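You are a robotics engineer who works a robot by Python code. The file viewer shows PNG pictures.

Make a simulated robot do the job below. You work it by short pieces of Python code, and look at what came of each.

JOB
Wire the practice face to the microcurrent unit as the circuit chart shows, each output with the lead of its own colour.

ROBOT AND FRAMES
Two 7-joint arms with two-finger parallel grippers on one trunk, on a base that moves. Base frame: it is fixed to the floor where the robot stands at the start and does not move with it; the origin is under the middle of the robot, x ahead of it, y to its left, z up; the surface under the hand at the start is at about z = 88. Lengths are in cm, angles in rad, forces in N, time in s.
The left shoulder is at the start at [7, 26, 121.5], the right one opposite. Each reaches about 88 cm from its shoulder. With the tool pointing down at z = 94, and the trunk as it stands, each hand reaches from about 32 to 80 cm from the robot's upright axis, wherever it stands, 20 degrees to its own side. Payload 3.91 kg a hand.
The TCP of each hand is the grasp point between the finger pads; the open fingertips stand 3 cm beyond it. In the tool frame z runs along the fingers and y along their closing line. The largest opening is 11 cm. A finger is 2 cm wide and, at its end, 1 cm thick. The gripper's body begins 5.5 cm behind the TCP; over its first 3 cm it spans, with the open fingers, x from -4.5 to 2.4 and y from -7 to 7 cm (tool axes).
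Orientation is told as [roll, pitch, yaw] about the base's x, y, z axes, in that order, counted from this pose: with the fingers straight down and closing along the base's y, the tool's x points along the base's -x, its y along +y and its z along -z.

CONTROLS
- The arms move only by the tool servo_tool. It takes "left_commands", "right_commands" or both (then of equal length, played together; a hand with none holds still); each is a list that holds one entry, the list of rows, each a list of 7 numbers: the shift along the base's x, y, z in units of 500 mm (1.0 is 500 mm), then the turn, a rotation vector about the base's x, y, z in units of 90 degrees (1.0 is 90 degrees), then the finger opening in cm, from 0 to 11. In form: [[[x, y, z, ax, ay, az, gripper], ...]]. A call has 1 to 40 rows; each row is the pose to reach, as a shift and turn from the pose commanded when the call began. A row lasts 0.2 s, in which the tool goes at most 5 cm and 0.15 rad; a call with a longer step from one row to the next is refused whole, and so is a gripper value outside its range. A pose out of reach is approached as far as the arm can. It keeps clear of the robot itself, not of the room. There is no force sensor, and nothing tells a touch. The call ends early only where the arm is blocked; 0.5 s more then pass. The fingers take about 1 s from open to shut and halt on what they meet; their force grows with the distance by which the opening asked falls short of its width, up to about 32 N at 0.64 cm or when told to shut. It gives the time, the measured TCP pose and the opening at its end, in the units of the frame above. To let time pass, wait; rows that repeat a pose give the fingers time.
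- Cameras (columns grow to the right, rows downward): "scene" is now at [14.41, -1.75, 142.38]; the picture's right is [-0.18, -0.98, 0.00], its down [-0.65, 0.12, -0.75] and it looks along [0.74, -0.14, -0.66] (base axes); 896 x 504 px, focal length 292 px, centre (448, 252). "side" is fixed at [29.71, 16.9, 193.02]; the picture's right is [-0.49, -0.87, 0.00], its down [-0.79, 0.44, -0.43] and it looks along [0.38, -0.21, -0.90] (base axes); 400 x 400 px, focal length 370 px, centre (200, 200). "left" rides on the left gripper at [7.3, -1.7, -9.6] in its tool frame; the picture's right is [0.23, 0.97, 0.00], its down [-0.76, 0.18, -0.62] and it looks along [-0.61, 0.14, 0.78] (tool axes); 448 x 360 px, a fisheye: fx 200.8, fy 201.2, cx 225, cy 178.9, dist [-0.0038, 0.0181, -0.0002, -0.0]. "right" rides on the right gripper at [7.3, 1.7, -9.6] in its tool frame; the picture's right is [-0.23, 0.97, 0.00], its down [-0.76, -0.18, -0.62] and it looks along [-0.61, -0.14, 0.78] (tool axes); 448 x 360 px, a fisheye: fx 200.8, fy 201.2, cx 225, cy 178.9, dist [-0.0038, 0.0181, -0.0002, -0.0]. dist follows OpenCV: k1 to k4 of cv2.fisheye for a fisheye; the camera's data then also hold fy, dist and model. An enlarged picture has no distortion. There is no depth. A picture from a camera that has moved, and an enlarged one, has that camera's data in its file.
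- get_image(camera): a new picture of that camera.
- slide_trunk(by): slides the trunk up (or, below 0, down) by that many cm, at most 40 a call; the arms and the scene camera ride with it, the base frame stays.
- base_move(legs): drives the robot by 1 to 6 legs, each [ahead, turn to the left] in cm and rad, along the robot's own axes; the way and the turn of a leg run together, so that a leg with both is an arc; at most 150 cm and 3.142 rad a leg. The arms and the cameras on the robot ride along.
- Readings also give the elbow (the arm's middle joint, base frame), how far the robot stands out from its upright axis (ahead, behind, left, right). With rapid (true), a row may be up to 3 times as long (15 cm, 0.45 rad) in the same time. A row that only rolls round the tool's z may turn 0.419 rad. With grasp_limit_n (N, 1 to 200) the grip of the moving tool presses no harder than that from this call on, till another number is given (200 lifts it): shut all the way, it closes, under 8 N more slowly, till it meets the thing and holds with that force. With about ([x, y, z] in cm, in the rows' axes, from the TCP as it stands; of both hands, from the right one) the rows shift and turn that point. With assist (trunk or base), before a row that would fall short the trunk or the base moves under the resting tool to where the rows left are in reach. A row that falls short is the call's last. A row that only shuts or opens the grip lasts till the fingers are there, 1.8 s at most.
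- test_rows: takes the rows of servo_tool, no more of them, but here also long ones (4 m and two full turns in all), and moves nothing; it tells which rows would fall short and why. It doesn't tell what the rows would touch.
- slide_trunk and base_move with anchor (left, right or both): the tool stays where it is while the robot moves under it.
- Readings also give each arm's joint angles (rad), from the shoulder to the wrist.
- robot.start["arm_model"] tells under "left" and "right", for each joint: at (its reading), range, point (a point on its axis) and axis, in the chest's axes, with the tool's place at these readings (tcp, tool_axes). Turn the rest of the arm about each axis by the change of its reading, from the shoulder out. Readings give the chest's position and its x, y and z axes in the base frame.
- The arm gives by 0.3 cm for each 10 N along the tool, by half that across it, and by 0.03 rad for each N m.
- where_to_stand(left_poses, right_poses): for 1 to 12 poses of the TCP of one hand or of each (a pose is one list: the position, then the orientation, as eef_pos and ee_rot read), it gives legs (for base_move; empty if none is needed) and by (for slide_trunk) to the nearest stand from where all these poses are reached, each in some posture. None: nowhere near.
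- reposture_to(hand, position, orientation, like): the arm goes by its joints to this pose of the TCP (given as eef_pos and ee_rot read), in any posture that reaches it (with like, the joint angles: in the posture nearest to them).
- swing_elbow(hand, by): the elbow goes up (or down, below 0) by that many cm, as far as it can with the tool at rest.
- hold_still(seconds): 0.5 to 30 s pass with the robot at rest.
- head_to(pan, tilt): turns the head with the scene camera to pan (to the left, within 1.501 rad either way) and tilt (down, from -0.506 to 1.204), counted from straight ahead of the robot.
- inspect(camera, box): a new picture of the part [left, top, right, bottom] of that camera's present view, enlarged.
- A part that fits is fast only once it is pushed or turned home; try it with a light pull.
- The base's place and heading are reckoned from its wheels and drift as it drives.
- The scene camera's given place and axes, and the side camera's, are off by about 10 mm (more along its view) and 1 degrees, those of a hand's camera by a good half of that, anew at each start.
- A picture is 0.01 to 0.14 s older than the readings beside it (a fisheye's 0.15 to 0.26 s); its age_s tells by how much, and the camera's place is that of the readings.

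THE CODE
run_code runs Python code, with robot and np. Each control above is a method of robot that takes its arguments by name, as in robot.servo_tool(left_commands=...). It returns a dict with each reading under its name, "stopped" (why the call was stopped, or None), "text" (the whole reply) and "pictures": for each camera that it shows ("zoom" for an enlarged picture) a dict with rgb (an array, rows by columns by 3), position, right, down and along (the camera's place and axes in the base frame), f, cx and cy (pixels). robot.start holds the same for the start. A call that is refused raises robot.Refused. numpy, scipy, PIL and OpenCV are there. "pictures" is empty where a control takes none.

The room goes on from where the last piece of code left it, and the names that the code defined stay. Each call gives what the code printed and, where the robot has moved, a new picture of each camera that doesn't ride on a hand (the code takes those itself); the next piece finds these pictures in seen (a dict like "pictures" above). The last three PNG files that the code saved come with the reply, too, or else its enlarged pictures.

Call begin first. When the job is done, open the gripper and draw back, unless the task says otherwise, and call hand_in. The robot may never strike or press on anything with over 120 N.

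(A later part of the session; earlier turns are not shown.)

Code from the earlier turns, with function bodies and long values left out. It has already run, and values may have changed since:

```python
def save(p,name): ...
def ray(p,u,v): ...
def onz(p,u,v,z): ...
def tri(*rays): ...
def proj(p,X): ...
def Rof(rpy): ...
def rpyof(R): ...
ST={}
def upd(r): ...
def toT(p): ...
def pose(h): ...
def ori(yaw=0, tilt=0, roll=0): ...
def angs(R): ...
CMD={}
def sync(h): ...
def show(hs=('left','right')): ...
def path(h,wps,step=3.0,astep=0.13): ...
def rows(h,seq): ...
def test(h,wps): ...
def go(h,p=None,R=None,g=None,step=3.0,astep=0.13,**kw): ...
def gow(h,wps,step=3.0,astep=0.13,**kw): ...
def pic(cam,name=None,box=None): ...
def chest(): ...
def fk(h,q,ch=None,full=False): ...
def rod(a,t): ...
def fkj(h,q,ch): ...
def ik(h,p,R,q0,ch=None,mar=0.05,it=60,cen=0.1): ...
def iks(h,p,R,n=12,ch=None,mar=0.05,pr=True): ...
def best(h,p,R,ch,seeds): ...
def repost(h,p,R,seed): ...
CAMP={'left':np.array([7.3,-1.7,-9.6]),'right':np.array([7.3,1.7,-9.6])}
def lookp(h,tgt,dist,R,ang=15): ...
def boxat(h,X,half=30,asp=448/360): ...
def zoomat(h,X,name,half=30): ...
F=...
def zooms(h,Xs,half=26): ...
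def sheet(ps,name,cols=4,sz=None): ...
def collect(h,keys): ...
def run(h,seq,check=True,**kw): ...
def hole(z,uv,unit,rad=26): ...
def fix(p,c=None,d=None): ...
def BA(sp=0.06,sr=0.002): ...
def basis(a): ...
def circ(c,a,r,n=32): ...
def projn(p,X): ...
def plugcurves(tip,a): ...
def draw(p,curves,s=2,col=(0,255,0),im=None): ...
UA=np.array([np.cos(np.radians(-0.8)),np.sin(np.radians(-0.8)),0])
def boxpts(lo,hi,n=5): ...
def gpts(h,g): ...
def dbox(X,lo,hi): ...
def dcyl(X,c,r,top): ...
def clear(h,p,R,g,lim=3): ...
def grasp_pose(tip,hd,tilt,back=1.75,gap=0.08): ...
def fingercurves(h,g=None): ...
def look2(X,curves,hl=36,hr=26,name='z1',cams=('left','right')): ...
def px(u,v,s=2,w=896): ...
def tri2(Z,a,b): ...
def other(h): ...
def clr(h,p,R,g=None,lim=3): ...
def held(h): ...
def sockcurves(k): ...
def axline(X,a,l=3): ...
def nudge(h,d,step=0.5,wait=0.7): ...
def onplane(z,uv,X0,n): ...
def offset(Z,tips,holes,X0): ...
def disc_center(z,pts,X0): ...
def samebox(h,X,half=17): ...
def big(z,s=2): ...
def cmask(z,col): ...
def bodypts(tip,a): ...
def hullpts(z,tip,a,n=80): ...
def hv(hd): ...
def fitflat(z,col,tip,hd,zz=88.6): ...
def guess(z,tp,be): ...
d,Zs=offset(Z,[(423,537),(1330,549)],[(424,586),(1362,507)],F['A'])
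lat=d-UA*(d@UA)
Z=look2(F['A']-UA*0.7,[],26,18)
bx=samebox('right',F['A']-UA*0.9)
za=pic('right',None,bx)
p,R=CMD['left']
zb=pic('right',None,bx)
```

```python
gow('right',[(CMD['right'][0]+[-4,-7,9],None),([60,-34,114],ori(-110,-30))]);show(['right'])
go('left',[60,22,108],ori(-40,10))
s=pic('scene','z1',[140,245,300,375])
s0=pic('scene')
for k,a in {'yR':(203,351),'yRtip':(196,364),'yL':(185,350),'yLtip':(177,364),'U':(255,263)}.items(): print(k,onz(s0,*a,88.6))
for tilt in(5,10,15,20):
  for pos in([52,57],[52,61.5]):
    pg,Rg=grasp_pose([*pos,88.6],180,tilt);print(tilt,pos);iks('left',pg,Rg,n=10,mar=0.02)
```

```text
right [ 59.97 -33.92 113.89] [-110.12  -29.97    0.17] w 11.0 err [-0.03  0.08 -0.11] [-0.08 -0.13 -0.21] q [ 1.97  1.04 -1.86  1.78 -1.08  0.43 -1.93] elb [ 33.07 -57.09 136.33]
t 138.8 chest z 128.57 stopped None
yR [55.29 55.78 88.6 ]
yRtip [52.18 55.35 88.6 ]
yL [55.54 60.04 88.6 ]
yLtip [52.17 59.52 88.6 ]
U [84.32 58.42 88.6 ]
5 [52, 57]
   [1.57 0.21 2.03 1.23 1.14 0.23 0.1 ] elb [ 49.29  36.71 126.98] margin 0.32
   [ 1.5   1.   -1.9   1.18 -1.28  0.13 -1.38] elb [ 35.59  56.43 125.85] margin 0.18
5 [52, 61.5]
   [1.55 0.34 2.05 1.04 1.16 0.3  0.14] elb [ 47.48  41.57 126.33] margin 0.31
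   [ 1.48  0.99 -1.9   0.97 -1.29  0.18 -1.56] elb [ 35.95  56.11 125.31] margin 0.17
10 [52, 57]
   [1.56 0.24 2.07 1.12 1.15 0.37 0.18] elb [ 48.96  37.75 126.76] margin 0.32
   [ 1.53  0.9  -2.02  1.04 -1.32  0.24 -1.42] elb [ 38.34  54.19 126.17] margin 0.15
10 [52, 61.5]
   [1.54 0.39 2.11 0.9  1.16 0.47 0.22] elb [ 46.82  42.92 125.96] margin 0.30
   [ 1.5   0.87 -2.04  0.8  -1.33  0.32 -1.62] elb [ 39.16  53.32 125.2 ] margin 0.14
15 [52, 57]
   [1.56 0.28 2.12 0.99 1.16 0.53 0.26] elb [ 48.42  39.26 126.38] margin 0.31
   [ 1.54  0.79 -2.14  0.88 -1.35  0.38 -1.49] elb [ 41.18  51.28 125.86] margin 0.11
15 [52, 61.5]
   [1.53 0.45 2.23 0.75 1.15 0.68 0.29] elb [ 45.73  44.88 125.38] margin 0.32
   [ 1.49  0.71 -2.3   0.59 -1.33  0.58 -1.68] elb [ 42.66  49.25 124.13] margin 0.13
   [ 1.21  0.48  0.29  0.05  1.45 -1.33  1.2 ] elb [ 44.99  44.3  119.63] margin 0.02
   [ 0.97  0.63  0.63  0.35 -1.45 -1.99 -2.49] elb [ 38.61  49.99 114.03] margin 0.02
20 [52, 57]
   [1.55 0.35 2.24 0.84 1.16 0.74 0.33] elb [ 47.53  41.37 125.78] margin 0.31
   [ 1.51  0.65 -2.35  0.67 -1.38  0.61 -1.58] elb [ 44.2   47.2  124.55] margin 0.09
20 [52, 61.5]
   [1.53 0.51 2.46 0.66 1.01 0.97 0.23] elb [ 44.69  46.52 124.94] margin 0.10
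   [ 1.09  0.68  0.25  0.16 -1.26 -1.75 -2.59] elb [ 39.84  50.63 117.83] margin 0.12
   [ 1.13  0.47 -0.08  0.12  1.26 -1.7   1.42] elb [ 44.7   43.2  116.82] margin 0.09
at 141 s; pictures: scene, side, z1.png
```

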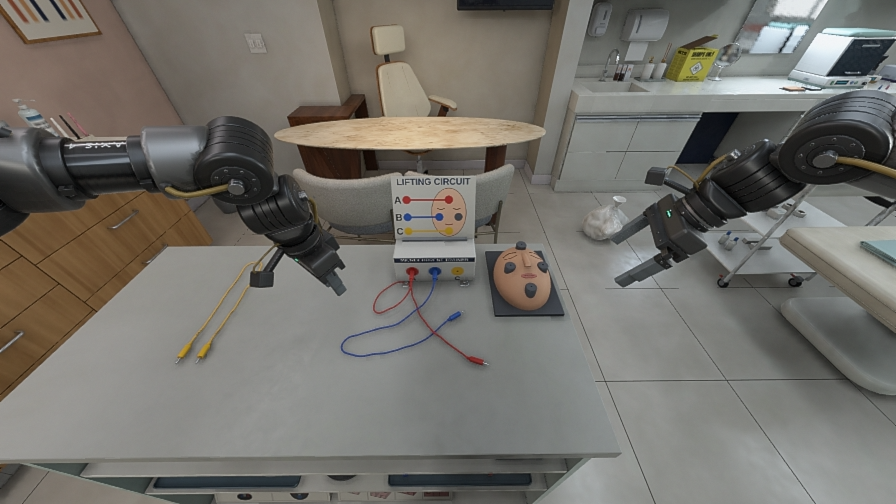

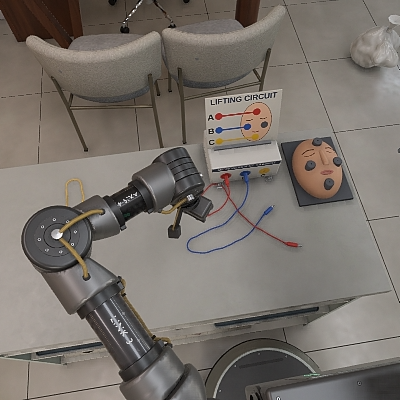

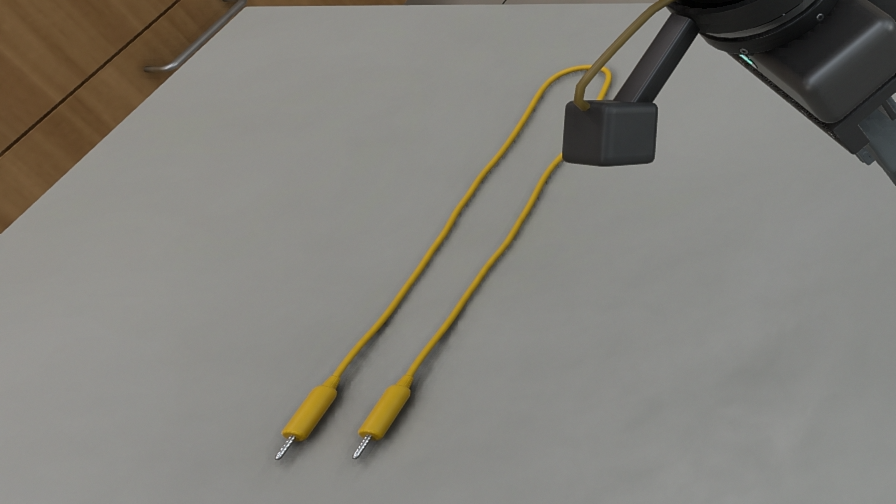

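```python
pg,Rg=grasp_pose([52,55.3,88.6],-175,10)
gow('left',[([54,40,104],ori(-110,10),4),(pg+[0,0,10],Rg,4),(pg+[0,0,6],Rg,4)]);upd(robot.hold_still(seconds=0.7));show(['left'])
z=zooms('left',[[55,57.5,88.6]],60)[0];save(z,'z1.png')
```

```text
left [55.67 55.72 97.14] [-175.16   10.08    0.06] w 3.99 err [ 0.01  0.1  -0.03] [-0.06  0.08 -0.15] q [ 1.8   0.89 -2.33  1.22 -1.24  0.4  -1.2 ] elb [ 38.08  54.26 132.68]
t 147.0 chest z 128.93 stopped None
at 147 s; pictures: scene, side, z1.png
```

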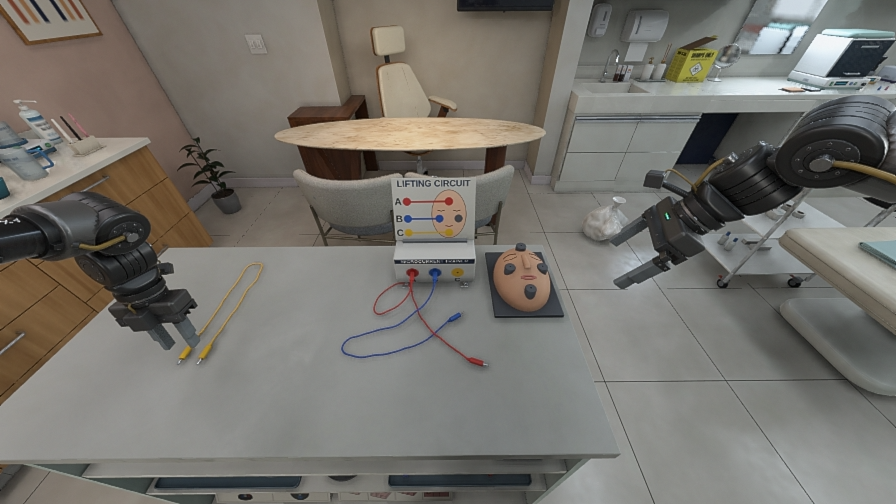

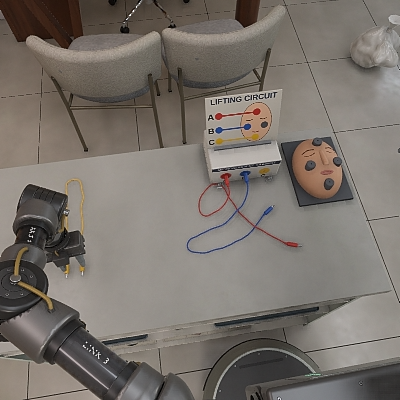

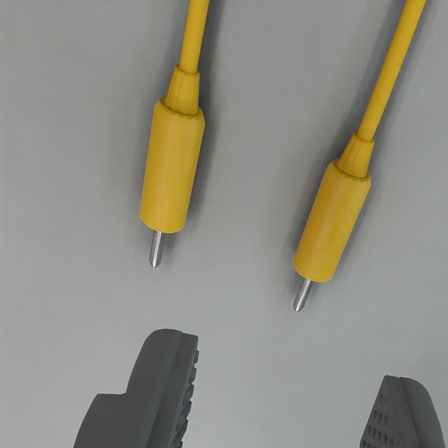

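```python
tR,hR=fitflat(z,'yellow',*guess(z,(297,311),(363,138)))
tL,hL=fitflat(z,'yellow',*guess(z,(154,267),(188,70)))
def approach(h,col,t,hd,tilt,back=1.75,g=3.0):
    pg,Rg=grasp_pose(t,hd,tilt,back)
    gow(h,[(pg+[0,0,3],Rg,g),(pg+[0,0,0.8],Rg,g)],step=1.5);upd(robot.hold_still(seconds=0.6));show([h])
    z=zooms(h,[t-hv(hd)*2.5],45)[0];t3,h3=fitflat(z,col,t,hd)
    return (t+t3)/2,(hd+h3)/2,draw(z,plugcurves(t3,hv(h3))+fingercurves(h))
def grip(h,t,hd,tilt,back=1.75,lift=4):
    pg,Rg=grasp_pose(t,hd,tilt,back)
    go(h,pg,Rg,step=0.4);upd(robot.hold_still(seconds=0.5))
    go(h,g=1.8);go(h,g=0);show([h])
    go(h,pg+[0,0,lift],step=1.0);upd(robot.hold_still(seconds=0.6));show([h])
    return big(pic(h,None,[170,100,270,200] if h=='left' else [180,100,280,200]))
t,hd,im0=approach('left','yellow',tR,hR,10)
assert np.linalg.norm(t-tR)<0.3
im1=grip('left',t,hd,10,lift=3);sheet([im0,im1],'z1')
```

```text
len 5.17
tip [53.82 55.2  88.6 ] hd 179.4 med res 0.27
len 5.20
tip [53.86 59.59 88.6 ] hd 179.3 med res 0.47
left [57.42 55.24 91.93] [179.22   9.8    0.06] w 2.97 err [-0.07  0.08 -0.04] [-0.06 -0.2  -0.14] q [ 1.61  0.83 -2.22  1.06 -1.2   0.36 -1.33] elb [ 40.11  52.06 128.47]
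t 149.0 chest z 129.38 stopped None
tip [53.68 55.13 88.6 ] hd 179.4 med res 0.76
left [57.33 55.15 91.29] [179.22   9.8    0.17] w 1.09 err [-0.09  0.03  0.12] [-0.17 -0.2  -0.11] q [ 1.59  0.82 -2.22  1.05 -1.18  0.36 -1.33] elb [ 40.31  52.2  128.12]
t 152.3 chest z 129.38 stopped None
left [57.32 55.28 94.19] [179.22   9.8    0.06] w 1.09 err [-0.1   0.16  0.02] [-0.06 -0.2  -0.13] q [ 1.66  0.84 -2.22  1.09 -1.24  0.36 -1.33] elb [ 39.97  52.84 129.64]
t 154.0 chest z 129.38 stopped None
at 154 s; pictures: scene, side, z1.png
```

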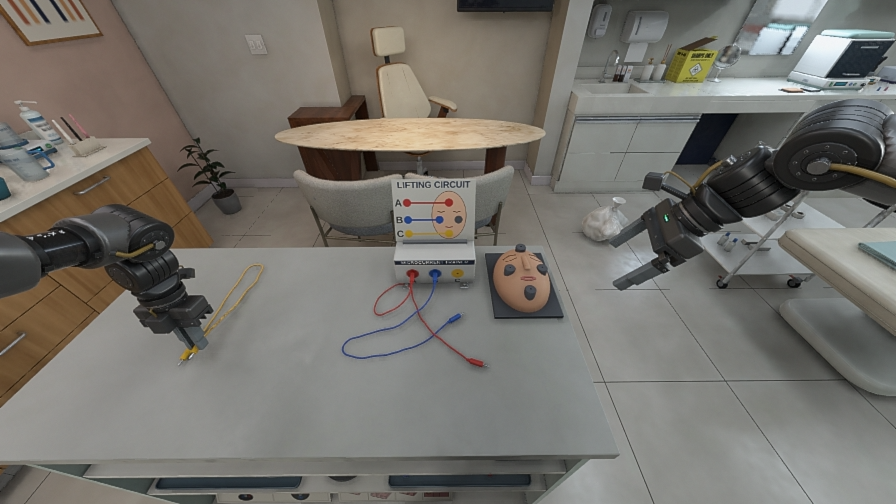

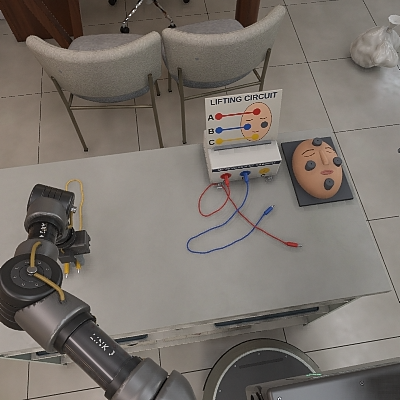

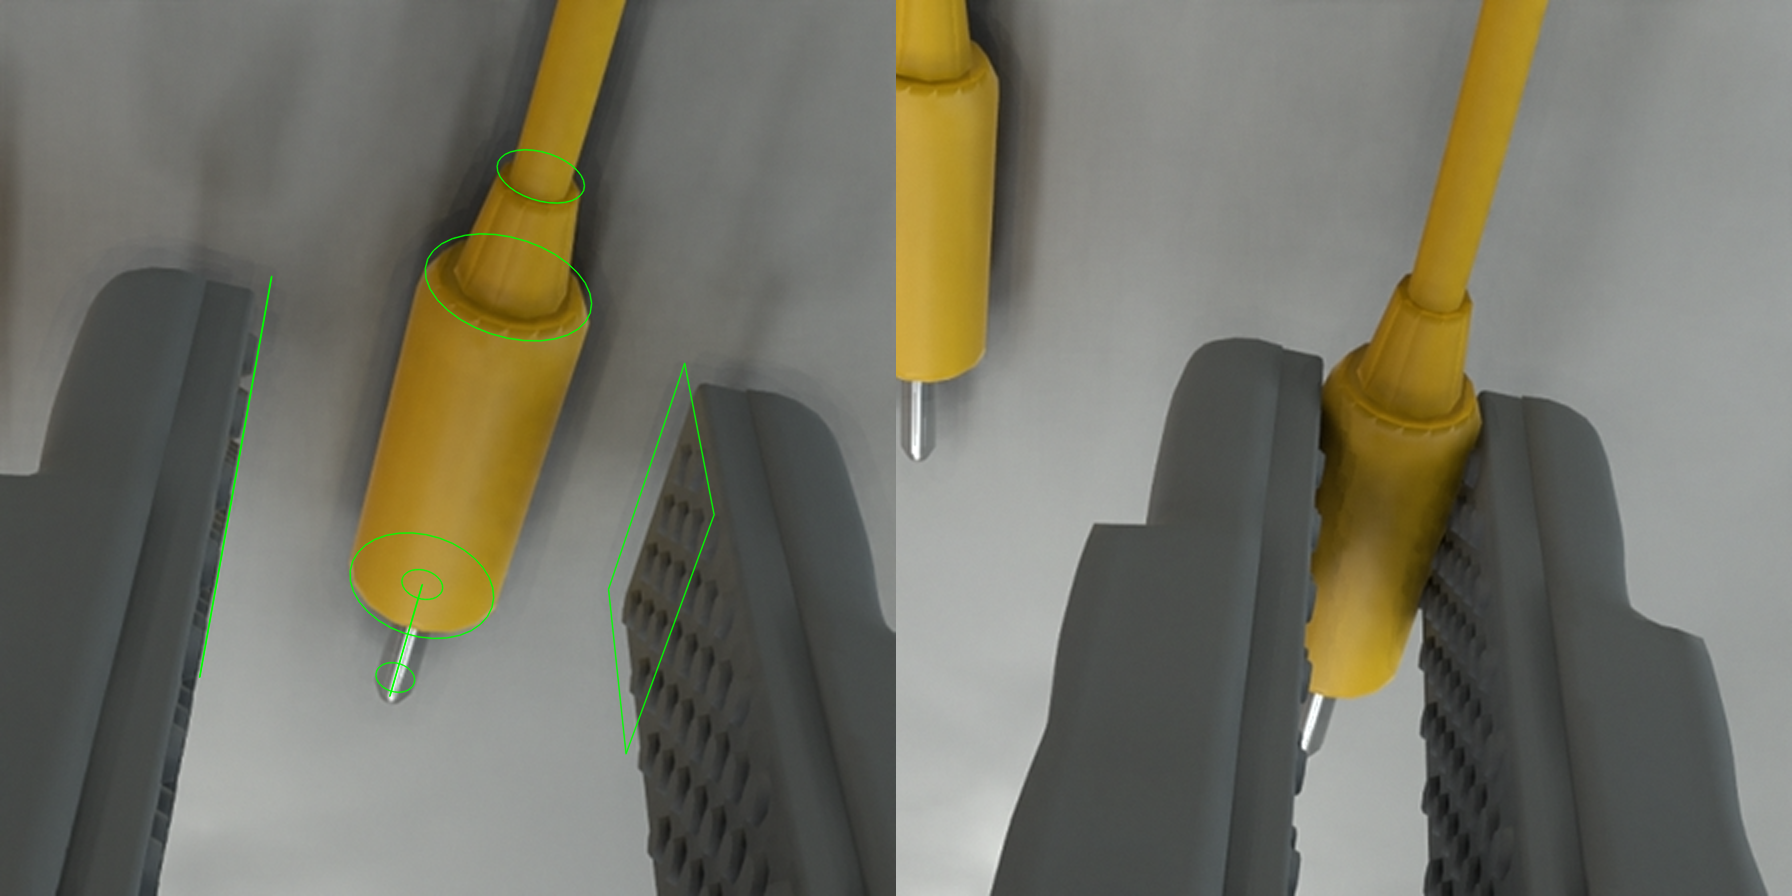

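```python
gow('left',[([48,50,94],ori(-155,10)),([42,38,94],ori(-120,10)),([42,22,94],ori(-100,10)),([42,8,94],ori(-95,10))],step=2);show(['left'])
```

```text
left [42.    8.02 94.14] [-95.28  10.31  -0.11] w 1.09 err [-0.    0.02  0.14] [-0.3   0.14 -0.3 ] q [ 1.5   0.3  -1.86  2.2  -1.18 -0.27  1.75] elb [ 49.77  34.26 125.69]
t 160.1 chest z 129.51 stopped None
at 160 s; pictures: scene, side
```

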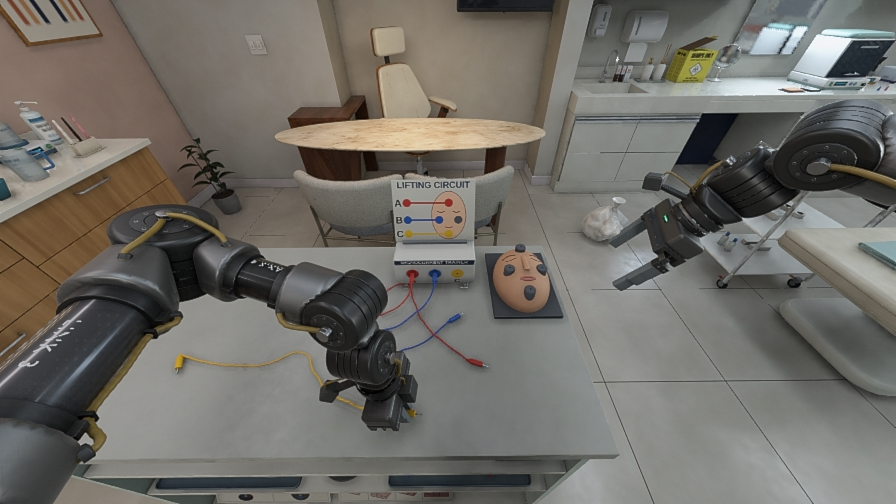

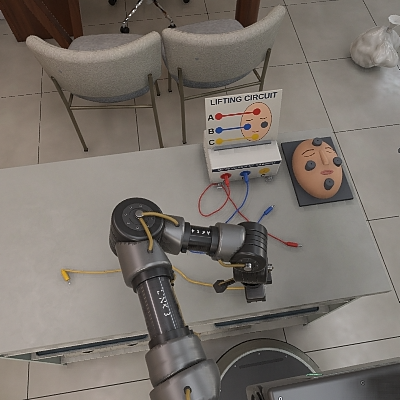

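```python
for pos,hd in(([42,4],-95),([43,-4],-95),([44,-10],-95)):
    pg,Rg=grasp_pose([*pos,88.6],hd,20);print('R',pos,hd);iks('right',pg,Rg,n=10,mar=0.02)
for pos,hd in(([51,60],165),([53,55],120),([53,48],95)):
  for tl in(15,20):
    pg,Rg=grasp_pose([*pos,88.6],hd,tl);print('L',pos,hd,tl);iks('left',pg,Rg,n=10,mar=0.02)
s=pic('scene','z1',[160,320,340,400])
```

```text
R [42, 4] -95
R [43, -4] -95
   [ 1.61 -0.36 -2.14  1.61 -1.3   0.17 -1.12] elb [ 47.41 -10.33 129.15] margin 0.04
R [44, -10] -95
   [ 1.63 -0.21 -2.17  1.77 -1.27  0.1  -1.11] elb [ 49.33 -15.52 129.86] margin 0.19
L [51, 60] 165 15
   [ 1.51  0.83 -2.1   0.9  -1.35  0.27 -1.75] elb [ 40.06  52.14 126.2 ] margin 0.12
   [ 1.52  0.27  2.06  1.01  1.13  0.46 -0.03] elb [ 48.39  38.63 126.12] margin 0.34
L [51, 60] 165 20
   [1.5  0.3  2.11 0.9  1.13 0.61 0.04] elb [ 47.97  39.62 125.58] margin 0.34
   [ 1.49  0.71 -2.23  0.72 -1.39  0.4  -1.82] elb [ 42.82  48.74 125.16] margin 0.08
L [53, 55] 120 15
   [ 1.56  0.87 -2.07  1.4  -1.3  -0.05 -2.07] elb [ 39.16  53.2  127.86] margin 0.16
   [ 1.45 -0.12  1.83  1.45  1.09  0.09 -0.82] elb [ 50.3   24.64 123.99] margin 0.29
L [53, 55] 120 20
   [ 1.58  0.8  -2.13  1.37 -1.34 -0.04 -2.03] elb [ 41.02  51.28 128.06] margin 0.13
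   [ 1.41 -0.16  1.78  1.44  1.08  0.13 -0.75] elb [ 49.98  22.9  122.69] margin 0.24
L [53, 48] 95 15
   [ 1.59  0.83 -2.09  1.72 -1.29 -0.21 -2.16] elb [ 40.2   52.18 128.41] margin 0.18
   [ 1.4  -0.37  1.77  1.75  1.09 -0.13 -1.24] elb [ 48.52  15.21 122.66] margin 0.03
L [53, 48] 95 20
   [ 1.61  0.76 -2.16  1.72 -1.32 -0.23 -2.07] elb [ 42.02  50.15 128.87] margin 0.15
at 160 s; pictures: z1.png
```

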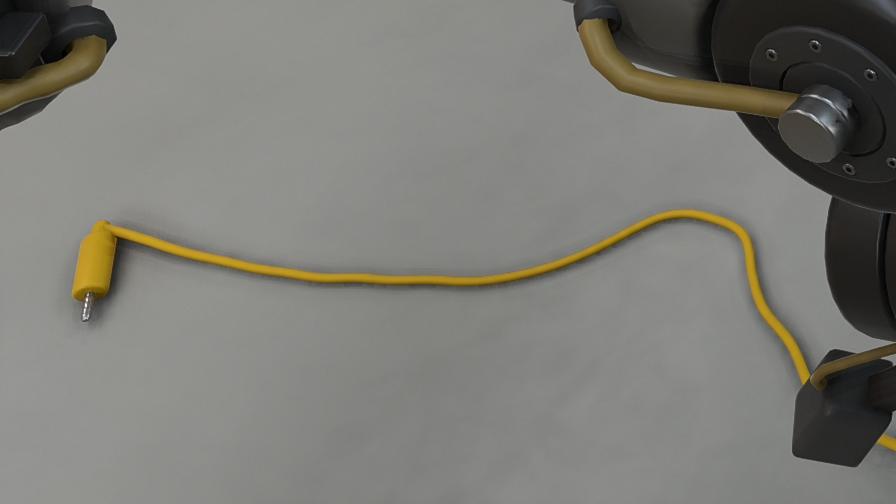

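```python
pg,Rg=grasp_pose([44,-12,88.6],-92,10);print(pg)
gow('left',[([43,-1,94],ori(-92,10)),(pg+[0,0,2.5],Rg)],step=1.5)
go('left',pg+[0,0,0.08],Rg,step=0.5);upd(robot.hold_still(seconds=0.5));show(['left'])
go('left',g=3);go('left',pg+[0,0,8],step=1.5)
gow('left',[([46,15,104],ori(-120,12)),([52,40,104],ori(-200,15))]);show(['left'])
s=pic('scene','z1',[160,300,520,440])
```

```text
[44.13 -8.33 91.17]
left [44.1 -8.4 91.3] [-92.07  10.03  -0.11] w 1.09 err [-0.03 -0.06  0.05] [-0.02  0.11 -0.09] q [ 1.45 -0.13 -1.85  1.71 -1.15 -0.19  1.77] elb [ 49.55  18.25 123.63]
t 165.0 chest z 128.89 stopped None
left [ 51.87  40.   103.81] [159.86  14.9    0.06] w 3.0 err [-0.13  0.   -0.19] [-0.09 -0.08 -0.13] q [ 2.02  0.74 -2.32  1.8  -1.3   0.37 -1.  ] elb [ 40.23  49.96 139.62]
t 171.4 chest z 128.81 stopped None
at 171 s; pictures: scene, side, z1.png
```

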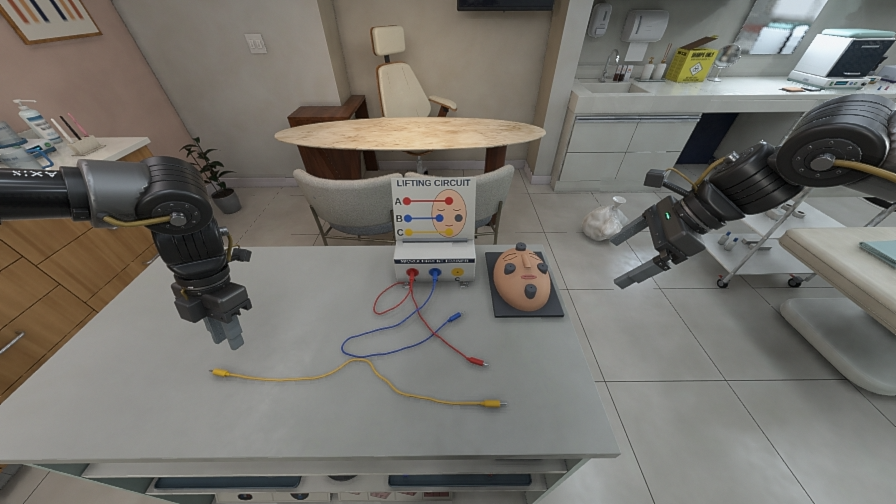

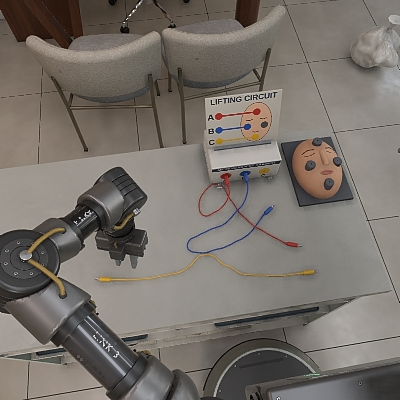

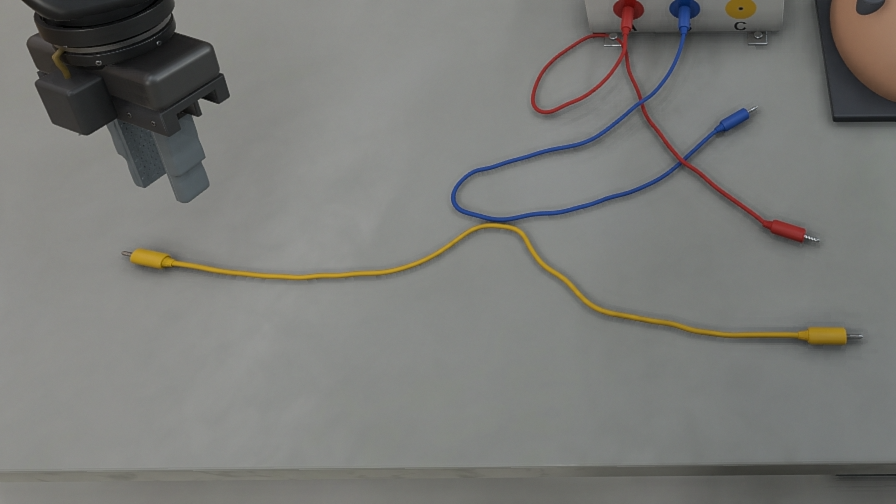

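```python
gow('left',[([50,32,110],ori(-120,10)),([56,22,112],ori(-55,20))])
DN=np.array([0,0,-1.])
def tipT_for(tilt,back=1.75):
    pg,Rg=grasp_pose([0,0,88.6],0,tilt,back);return Rg.T@(np.array([0,0,88.6])-pg),Rg.T@np.array([1.,0,0])
tT,aT=tipT_for(20);print(tT,aT,ori(-115,-70)@aT)
for k,ys in(('fore',(-100,-110,-120,-135)),('cheekL',(-120,-135,-150,-165)),('chin',(-120,-135,-150))):
    for y in ys:
        R=ori(y,-70);p=F[k]+DN*1.4-R@tT
        q,e=ik('right',p,R,[1.4,0.74,-1.66,1.26,-0.17,0.39,-1.78])
        print(k,y,p,q,round(e,2),clear('right',p,R,2.6,2.0))
```

```text
[-3.04  0.    3.84] [-0.94  0.    0.34] [ 0. -0. -1.]
fore -100 [ 81.82 -24.03  99.83] [ 1.3   0.43 -1.86  0.48 -0.    1.24 -1.89] 2.14 {'fing-nose': 1.13, 'fing-fore': 0.81}
fore -110 [ 81.39 -23.91  99.83] [ 1.28  0.46 -1.78  0.56 -0.06  1.05 -1.9 ] 0.0 {'body-cheekR': 1.96, 'fing-nose': 1.06, 'fing-fore': 0.81}
fore -120 [ 80.98 -23.72  99.83] [ 1.25  0.61 -1.65  0.91 -0.13  0.67 -1.93] 0.0 {'body-face': 1.98, 'body-cheekR': 1.16, 'fing-nose': 1.03, 'fing-fore': 0.81}
fore -135 [ 80.45 -23.31  99.83] [ 1.17  0.71 -1.53  1.21 -0.1   0.22 -1.87] 0.0 {'body-face': 1.98, 'body-cheekR': 1.01, 'fing-nose': 1.03, 'fing-fore': 0.81}
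cheekL -120 [ 73.45 -19.45  99.23] [ 1.17  0.77 -1.57  1.38 -0.14  0.35 -1.97] 0.0 {'body-face': 1.38, 'body-cheekR': 0.82, 'fing-nose': 0.43, 'fing-face': 1.76, 'fing-cheekL': 0.81}
cheekL -135 [ 72.91 -19.04  99.23] [ 1.08  0.81 -1.5   1.58 -0.06 -0.05 -1.91] 0.0 {'body-face': 1.38, 'body-chin': 1.62, 'fing-nose': 0.43, 'fing-face': 1.76, 'fing-cheekL': 0.81}
cheekL -150 [ 72.5  -18.5   99.23] [ 1.02  0.78 -1.49  1.72  0.06 -0.44 -1.89] 0.0 {'body-face': 1.38, 'body-chin': 1.54, 'fing-nose': 0.43, 'fing-face': 1.76, 'fing-cheekL': 0.81}
cheekL -165 [ 72.25 -17.88  99.23] [ 1.    0.71 -1.53  1.79  0.25 -0.81 -1.92] 0.0 {'body-face': 1.44, 'body-chin': 1.64, 'fing-nose': 0.46, 'fing-face': 1.76, 'fing-cheekL': 0.81}
chin -120 [ 67.02 -23.56  98.15] [ 1.08  0.95 -1.54  1.59 -0.11  0.32 -2.02] 0.0 {'fing-face': 0.69, 'fing-chin': 0.81}
chin -135 [ 66.48 -23.15  98.15] [ 0.98  0.98 -1.49  1.78  0.01 -0.07 -1.97] 0.0 {'fing-face': 0.69, 'fing-chin': 0.81}
chin -150 [ 66.07 -22.62  98.15] [ 0.9   0.95 -1.48  1.91  0.16 -0.45 -1.98] 0.0 {'fing-face': 0.69, 'fing-chin': 0.81}
at 176 s; pictures: scene, side
```

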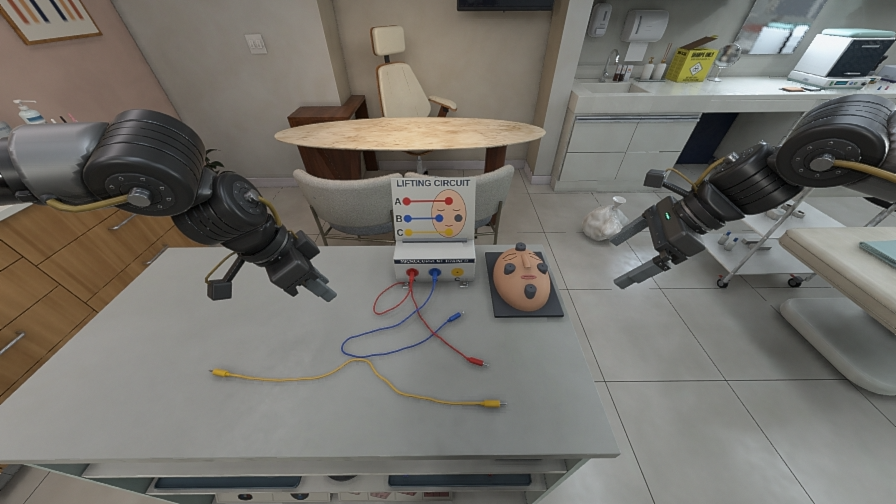

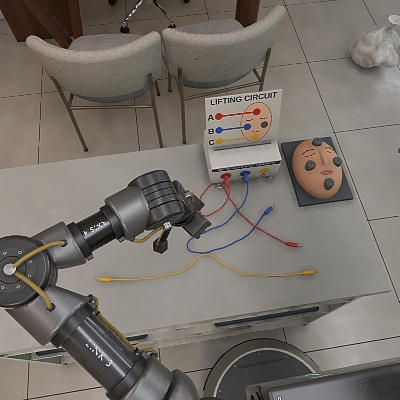

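```python
s0=pic('scene');t,hd=guess(s0,(489,366),(467,358));print(t,hd)
pg,Rg=grasp_pose(t+[-0.3,-0.8,0],hd,20);test('right',[(pg+[0,0,10],Rg),(pg,Rg)])
gow('right',[(pg+[0,-3,12],Rg,4),(pg+[0,0,6],Rg,4)]);upd(robot.hold_still(seconds=0.7));show(['right'])
z=zooms('right',[t-hv(hd)*2.5],50)[0];save(z,'z1.png')
```

```text
len 5.10
[52.03 -8.9  88.6 ] -111.57175200434116
every row is in reach
right [53.34 -5.82 97.37] [-111.33   20.05   -0.11] w 3.99 err [ 0.08 -0.01  0.2 ] [-0.01  0.12  0.21] q [ 1.79 -0.19 -2.22  1.49 -1.23  0.43 -1.18] elb [ 48.64 -16.15 135.45]
t 179.8 chest z 129.12 stopped None
at 180 s; pictures: scene, side, z1.png
```

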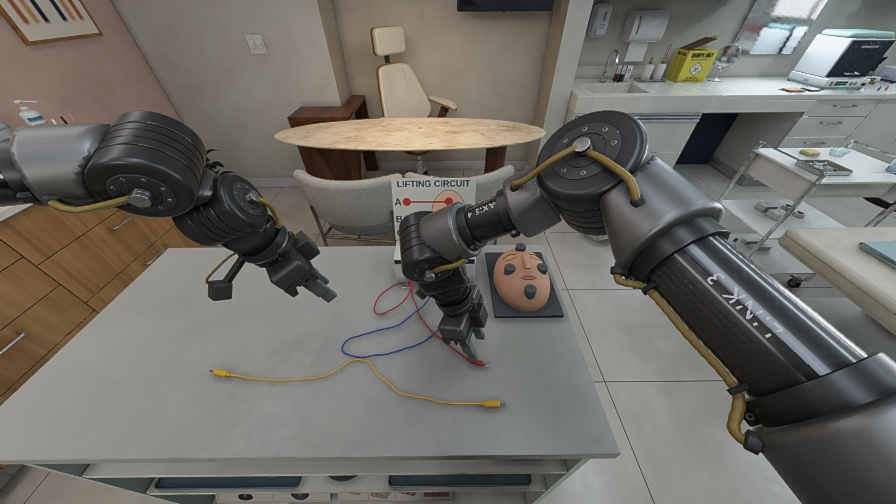

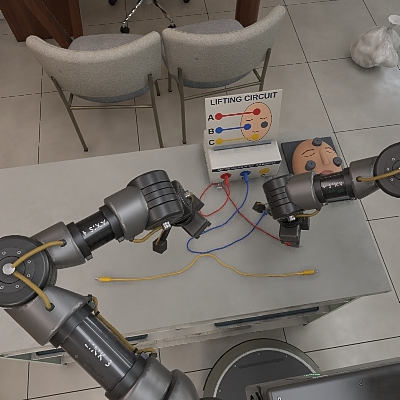

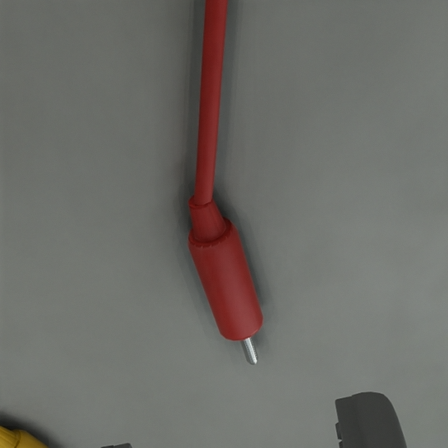

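```python
t0,h0=fitflat(z,'red',*guess(z,(254,363),(202,202)))
t,hd,im0=approach('right','red',t0,h0,20)
zl=zooms('left',[t-hv(hd)*2.5],18)[0]
sheet([im0,draw(zl,plugcurves(t,hv(hd))+fingercurves('right'))],'z1')
```

```text
len 5.06
tip [52.04 -9.5  88.6 ] hd -110.2 med res 0.48
right [53.54 -5.45 91.82] [-110.35   20.23   -0.11] w 2.99 err [ 0.05  0.13 -0.15] [-0.17  0.18 -0.16] q [ 1.68 -0.23 -2.29  1.39 -1.19  0.37 -1.22] elb [ 49.15 -15.22 131.3 ]
t 181.8 chest z 129.12 stopped None
tip [51.86 -9.27 88.6 ] hd -110.8 med res 1.16
at 182 s; pictures: scene, side, z1.png
```

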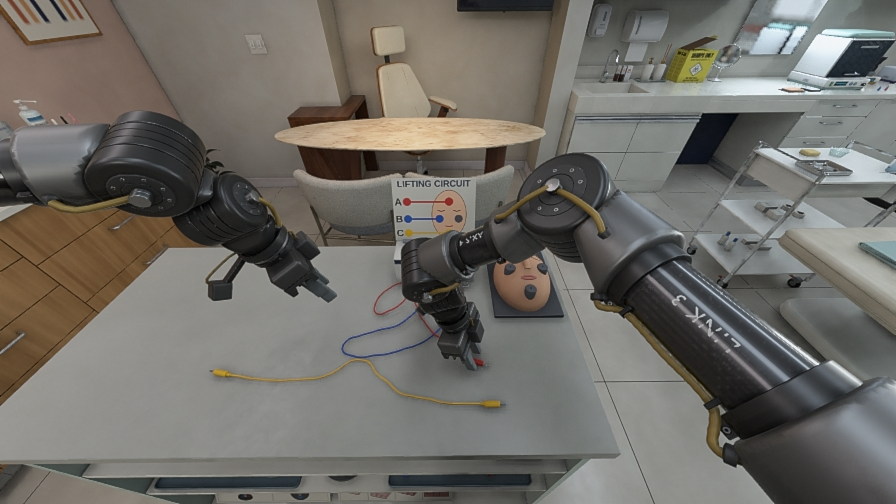

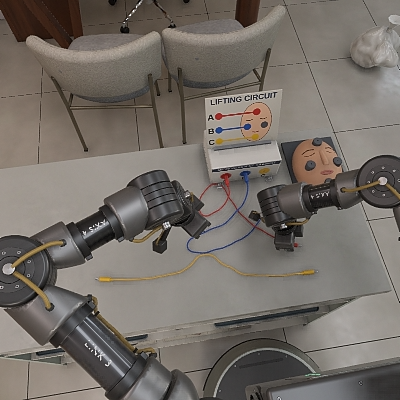

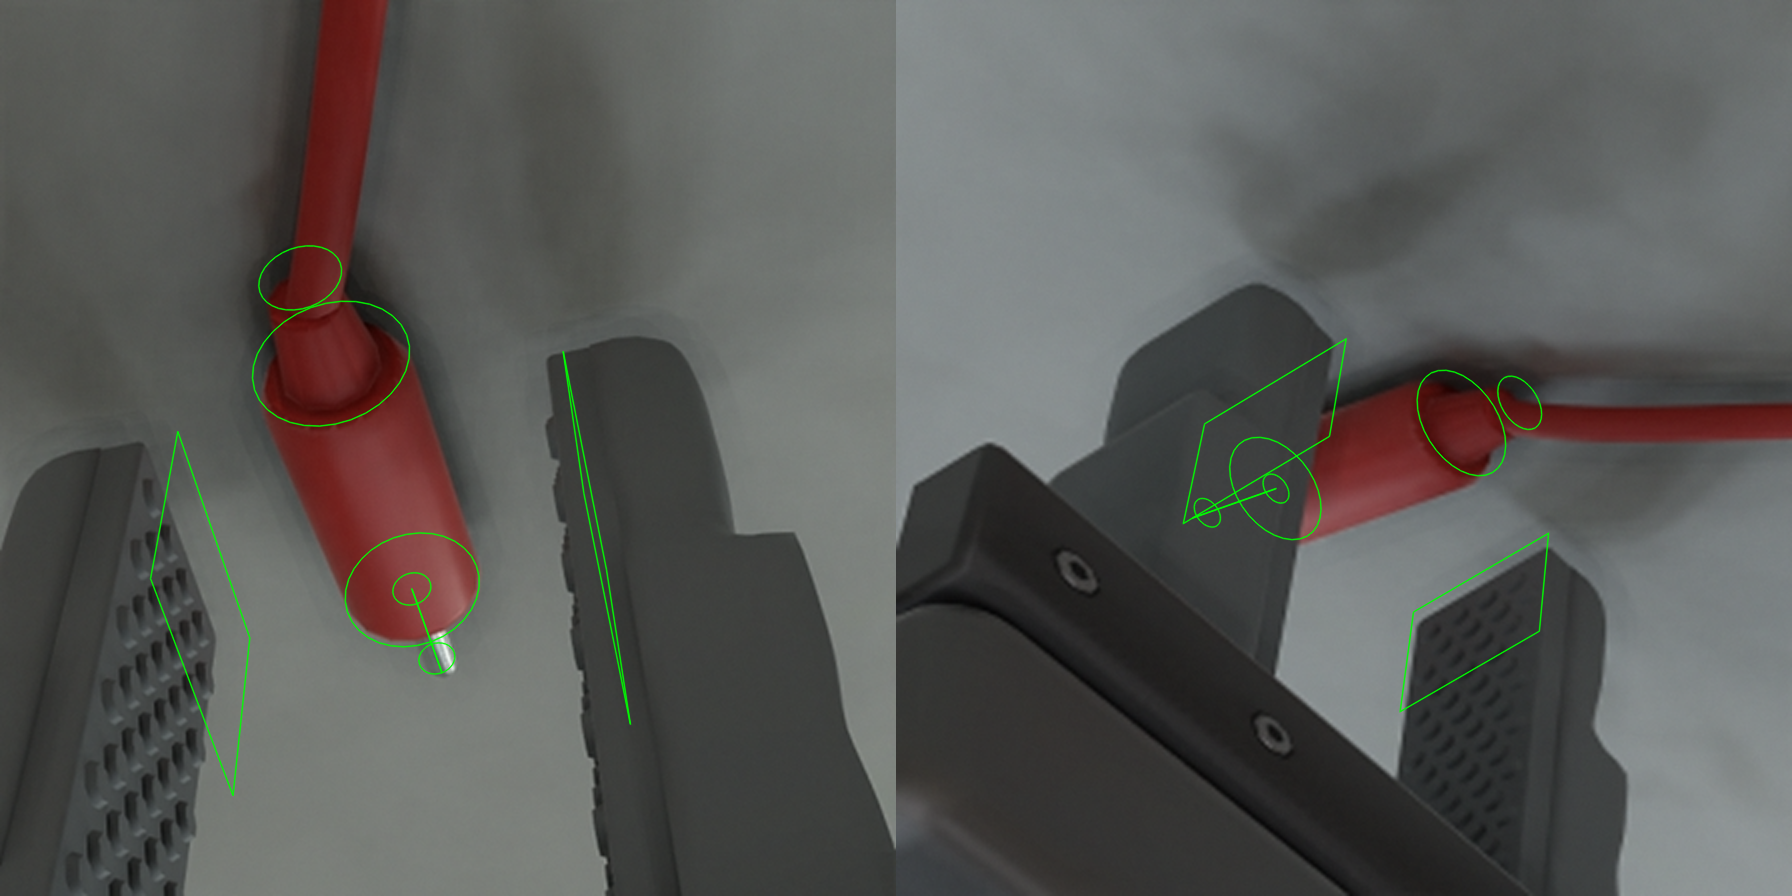

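```python
def grip(h,t,hd,tilt,back=1.75,lift=4,gap=0.03):
    pg,Rg=grasp_pose(t,hd,tilt,back,gap)
    go(h,pg,Rg,step=0.4);upd(robot.hold_still(seconds=0.5));show([h])
    go(h,g=1.8);go(h,g=0);show([h])
    go(h,pg+[0,0,lift],step=1.0);upd(robot.hold_still(seconds=0.6));show([h])
    return big(pic(h,None,[170,100,270,200] if h=='left' else [180,100,280,200]))
im1=grip('right',t,hd,20,back=1.8,lift=5)
p,R=pose('right');zs_=zooms('scene',[p+R@[0,0,2.5]],20)[0]
sheet([im1,zs_['rgb']],'z1')
```

```text
right [53.53 -5.34 91.14] [-110.35   20.23   -0.11] w 2.99 err [0.09 0.09 0.02] [-0.17  0.18  0.11] q [ 1.67 -0.24 -2.29  1.38 -1.18  0.36 -1.22] elb [ 49.2  -14.69 130.46]
t 183.3 chest z 129.12 stopped None
right [53.55 -5.35 91.18] [-110.35   20.23    0.  ] w 1.01 err [0.12 0.08 0.06] [-0.21  0.08  0.15] q [ 1.67 -0.24 -2.3   1.37 -1.19  0.36 -1.22] elb [ 49.12 -14.64 130.33]
t 184.5 chest z 129.12 stopped None
right [53.39 -5.29 96.27] [-110.35   20.23   -0.11] w 1.01 err [-0.04  0.14  0.15] [-0.17  0.18  0.11] q [ 1.77 -0.21 -2.23  1.46 -1.23  0.41 -1.2 ] elb [ 49.11 -15.7  134.4 ]
t 186.6 chest z 129.12 stopped None
at 187 s; pictures: scene, side, z1.png
```

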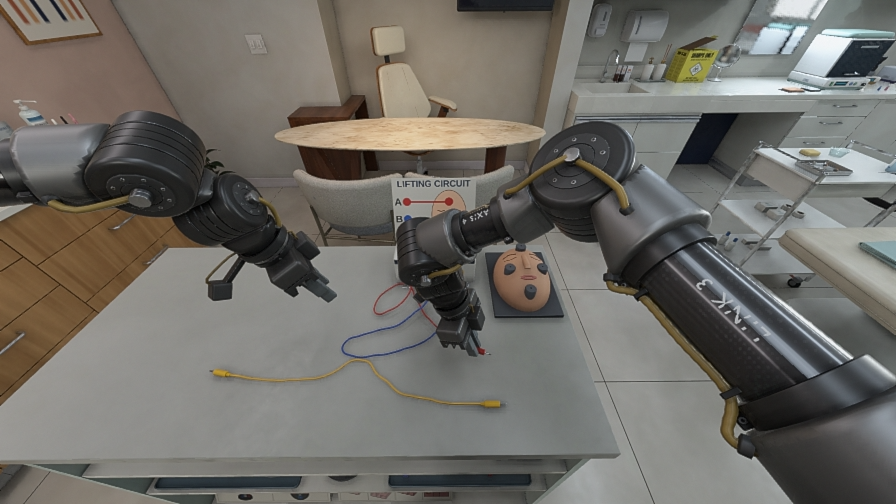

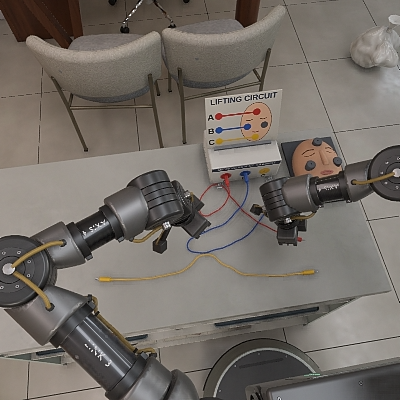

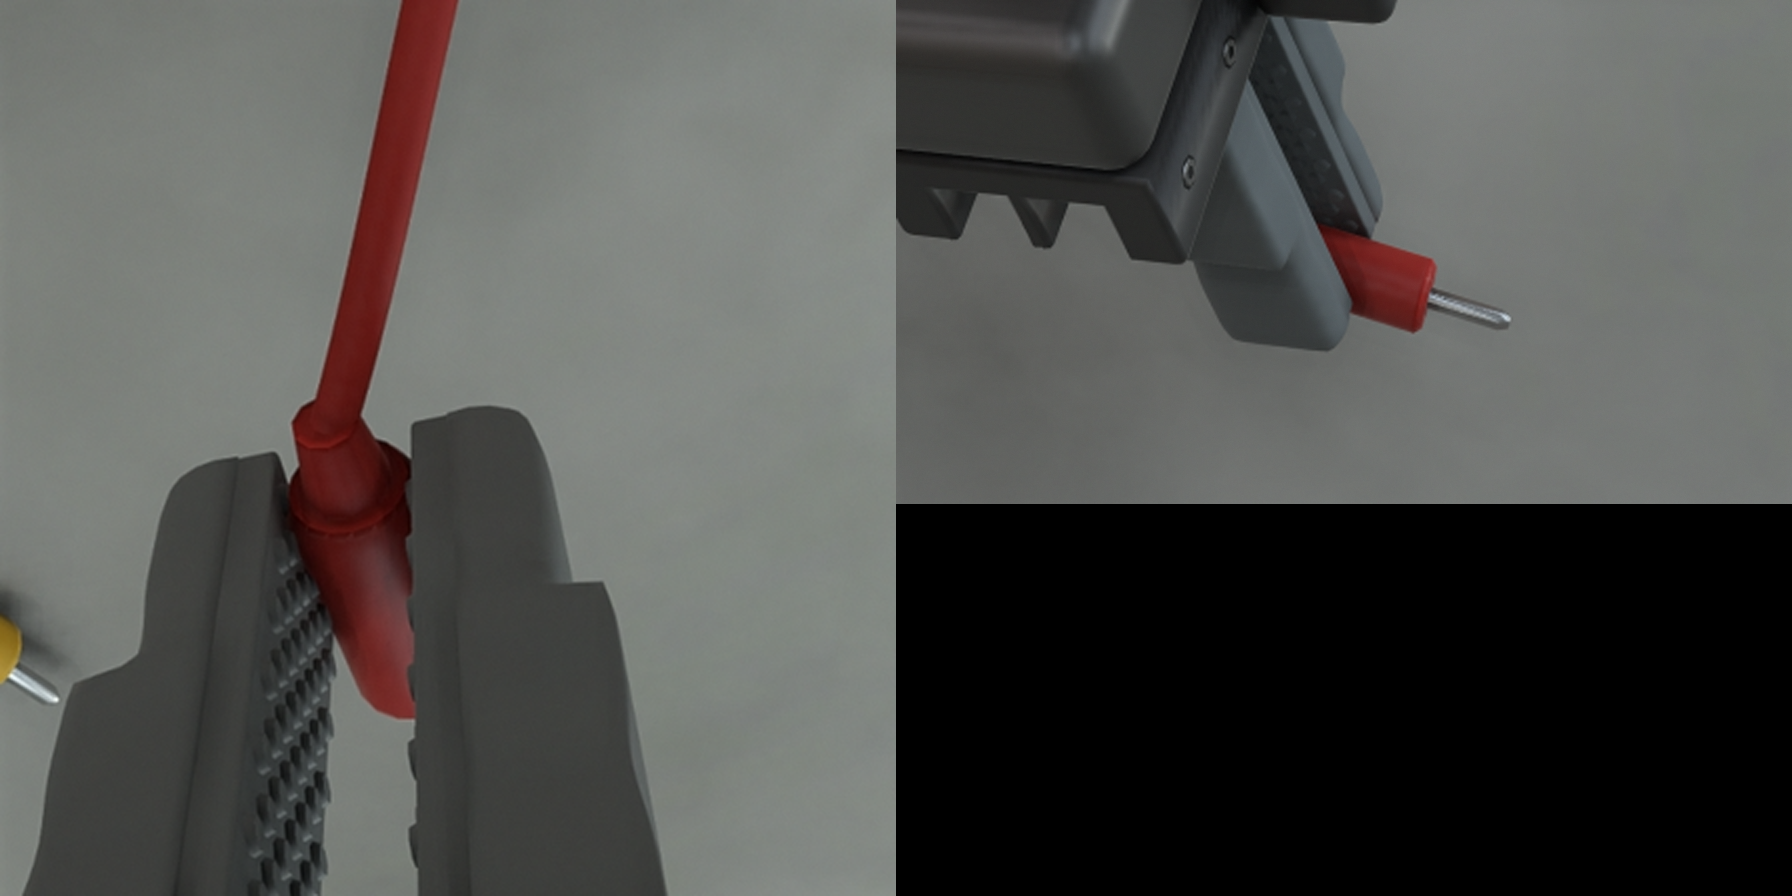

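```python
tT,aT=tipT_for(20,1.8)
R=ori(-118,-70);p=F['fore']+[0,0,3.0]-R@tT;print(p)
wp=[([58,-9,103],ori(-112,0)),([68,-14,106],ori(-116,-45)),(p+[-3,1,1.5],R),(p,R)]
for pp,RR,g in path('right',wp)[::2]: print(clr('right',pp,RR,1.1),end='')
gow('right',wp,step=1.8,astep=0.1);show(['right'])
s=pic('scene','z1',[360,200,580,380])
```

```text
[ 81.06 -23.76 104.28]
{}{}{}{}{}{}{}{}{}right [ 81.17 -23.76 104.1 ] [-118.37  -69.96   -0.4 ] w 1.01 err [ 0.11  0.01 -0.18] [0.03 0.14 0.  ] q [ 1.37  0.63 -1.78  0.95 -0.05  0.71 -1.8 ] elb [ 44.57 -45.95 121.87]
t 191.7 chest z 129.12 stopped None
at 192 s; pictures: scene, side, z1.png
```

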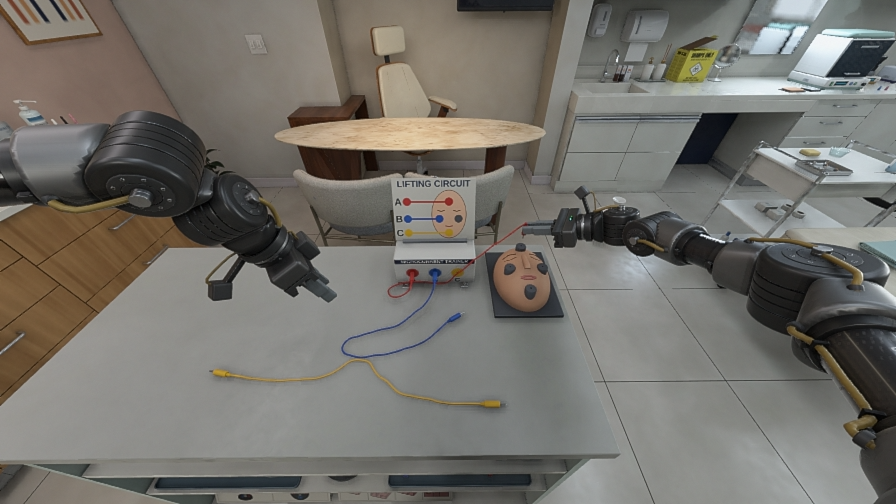

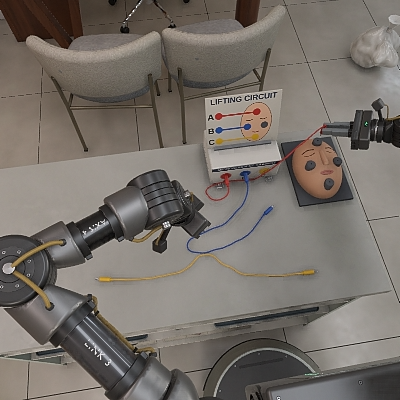

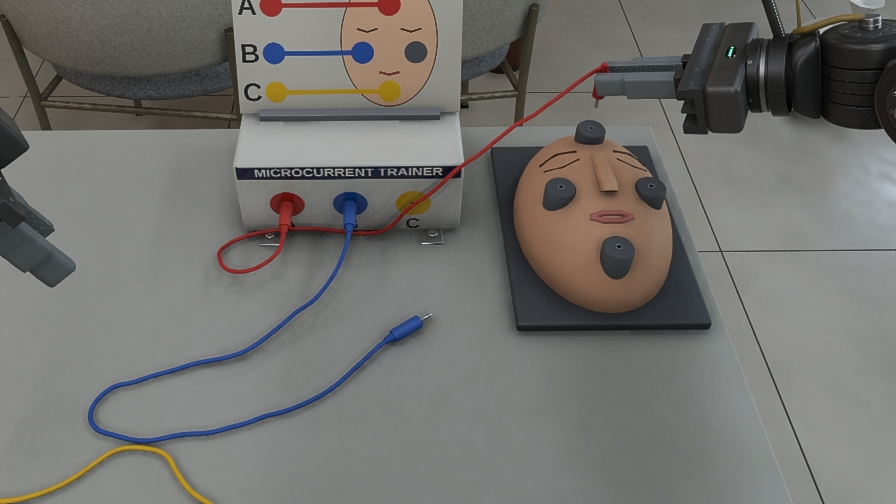

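```python
for yaw,tilt,dist in((-35,50,27),(-35,55,27),(-30,55,26),(-45,50,27)):
    Rl=ori(yaw,tilt);pl=lookp('left',F['fore']+[0,0,1.5],dist,Rl,14)
    q,e=ik('left',pl,Rl,ST['left_joint angles'])
    print(yaw,tilt,pl,'cam',pl+Rl@CAMP['left'],q,round(e,2),clr('left',pl,Rl,9,6));test('left',[(pl,Rl,9)])
```

```text
-35 50 [ 73.23 -13.09 109.81] cam [ 62.39  -7.57 110.39] [ 1.43 -0.03 -1.38  1.25 -0.87 -0.62  1.87] 0.0 {'fing-chart': 3.66, 'fing-other': 5.07}
every row is in reach
-35 55 [ 72.47 -12.56 108.7 ] cam [ 61.62  -7.04 108.23] [ 1.35  0.03 -1.38  1.36 -0.74 -0.72  1.79] 0.0 {'fing-chart': 4.1, 'fing-other': 5.65}
every row is in reach
-30 55 [ 72.53 -13.91 108.34] cam [ 61.25  -9.36 107.87] [ 1.33 -0.03 -1.35  1.31 -0.75 -0.83  1.82] 0.0 {'fing-chart': 4.63, 'fing-other': 4.24}
every row is in reach
-45 50 [ 74.83 -11.65 109.81] cam [ 65.11  -4.33 110.39] [ 1.46  0.03 -1.44  1.2  -0.78 -0.38  1.7 ] 0.0 {'body-chart': 3.9, 'fing-chart': 1.69}
every row is in reach
at 192 s; pictures: scene, side
```

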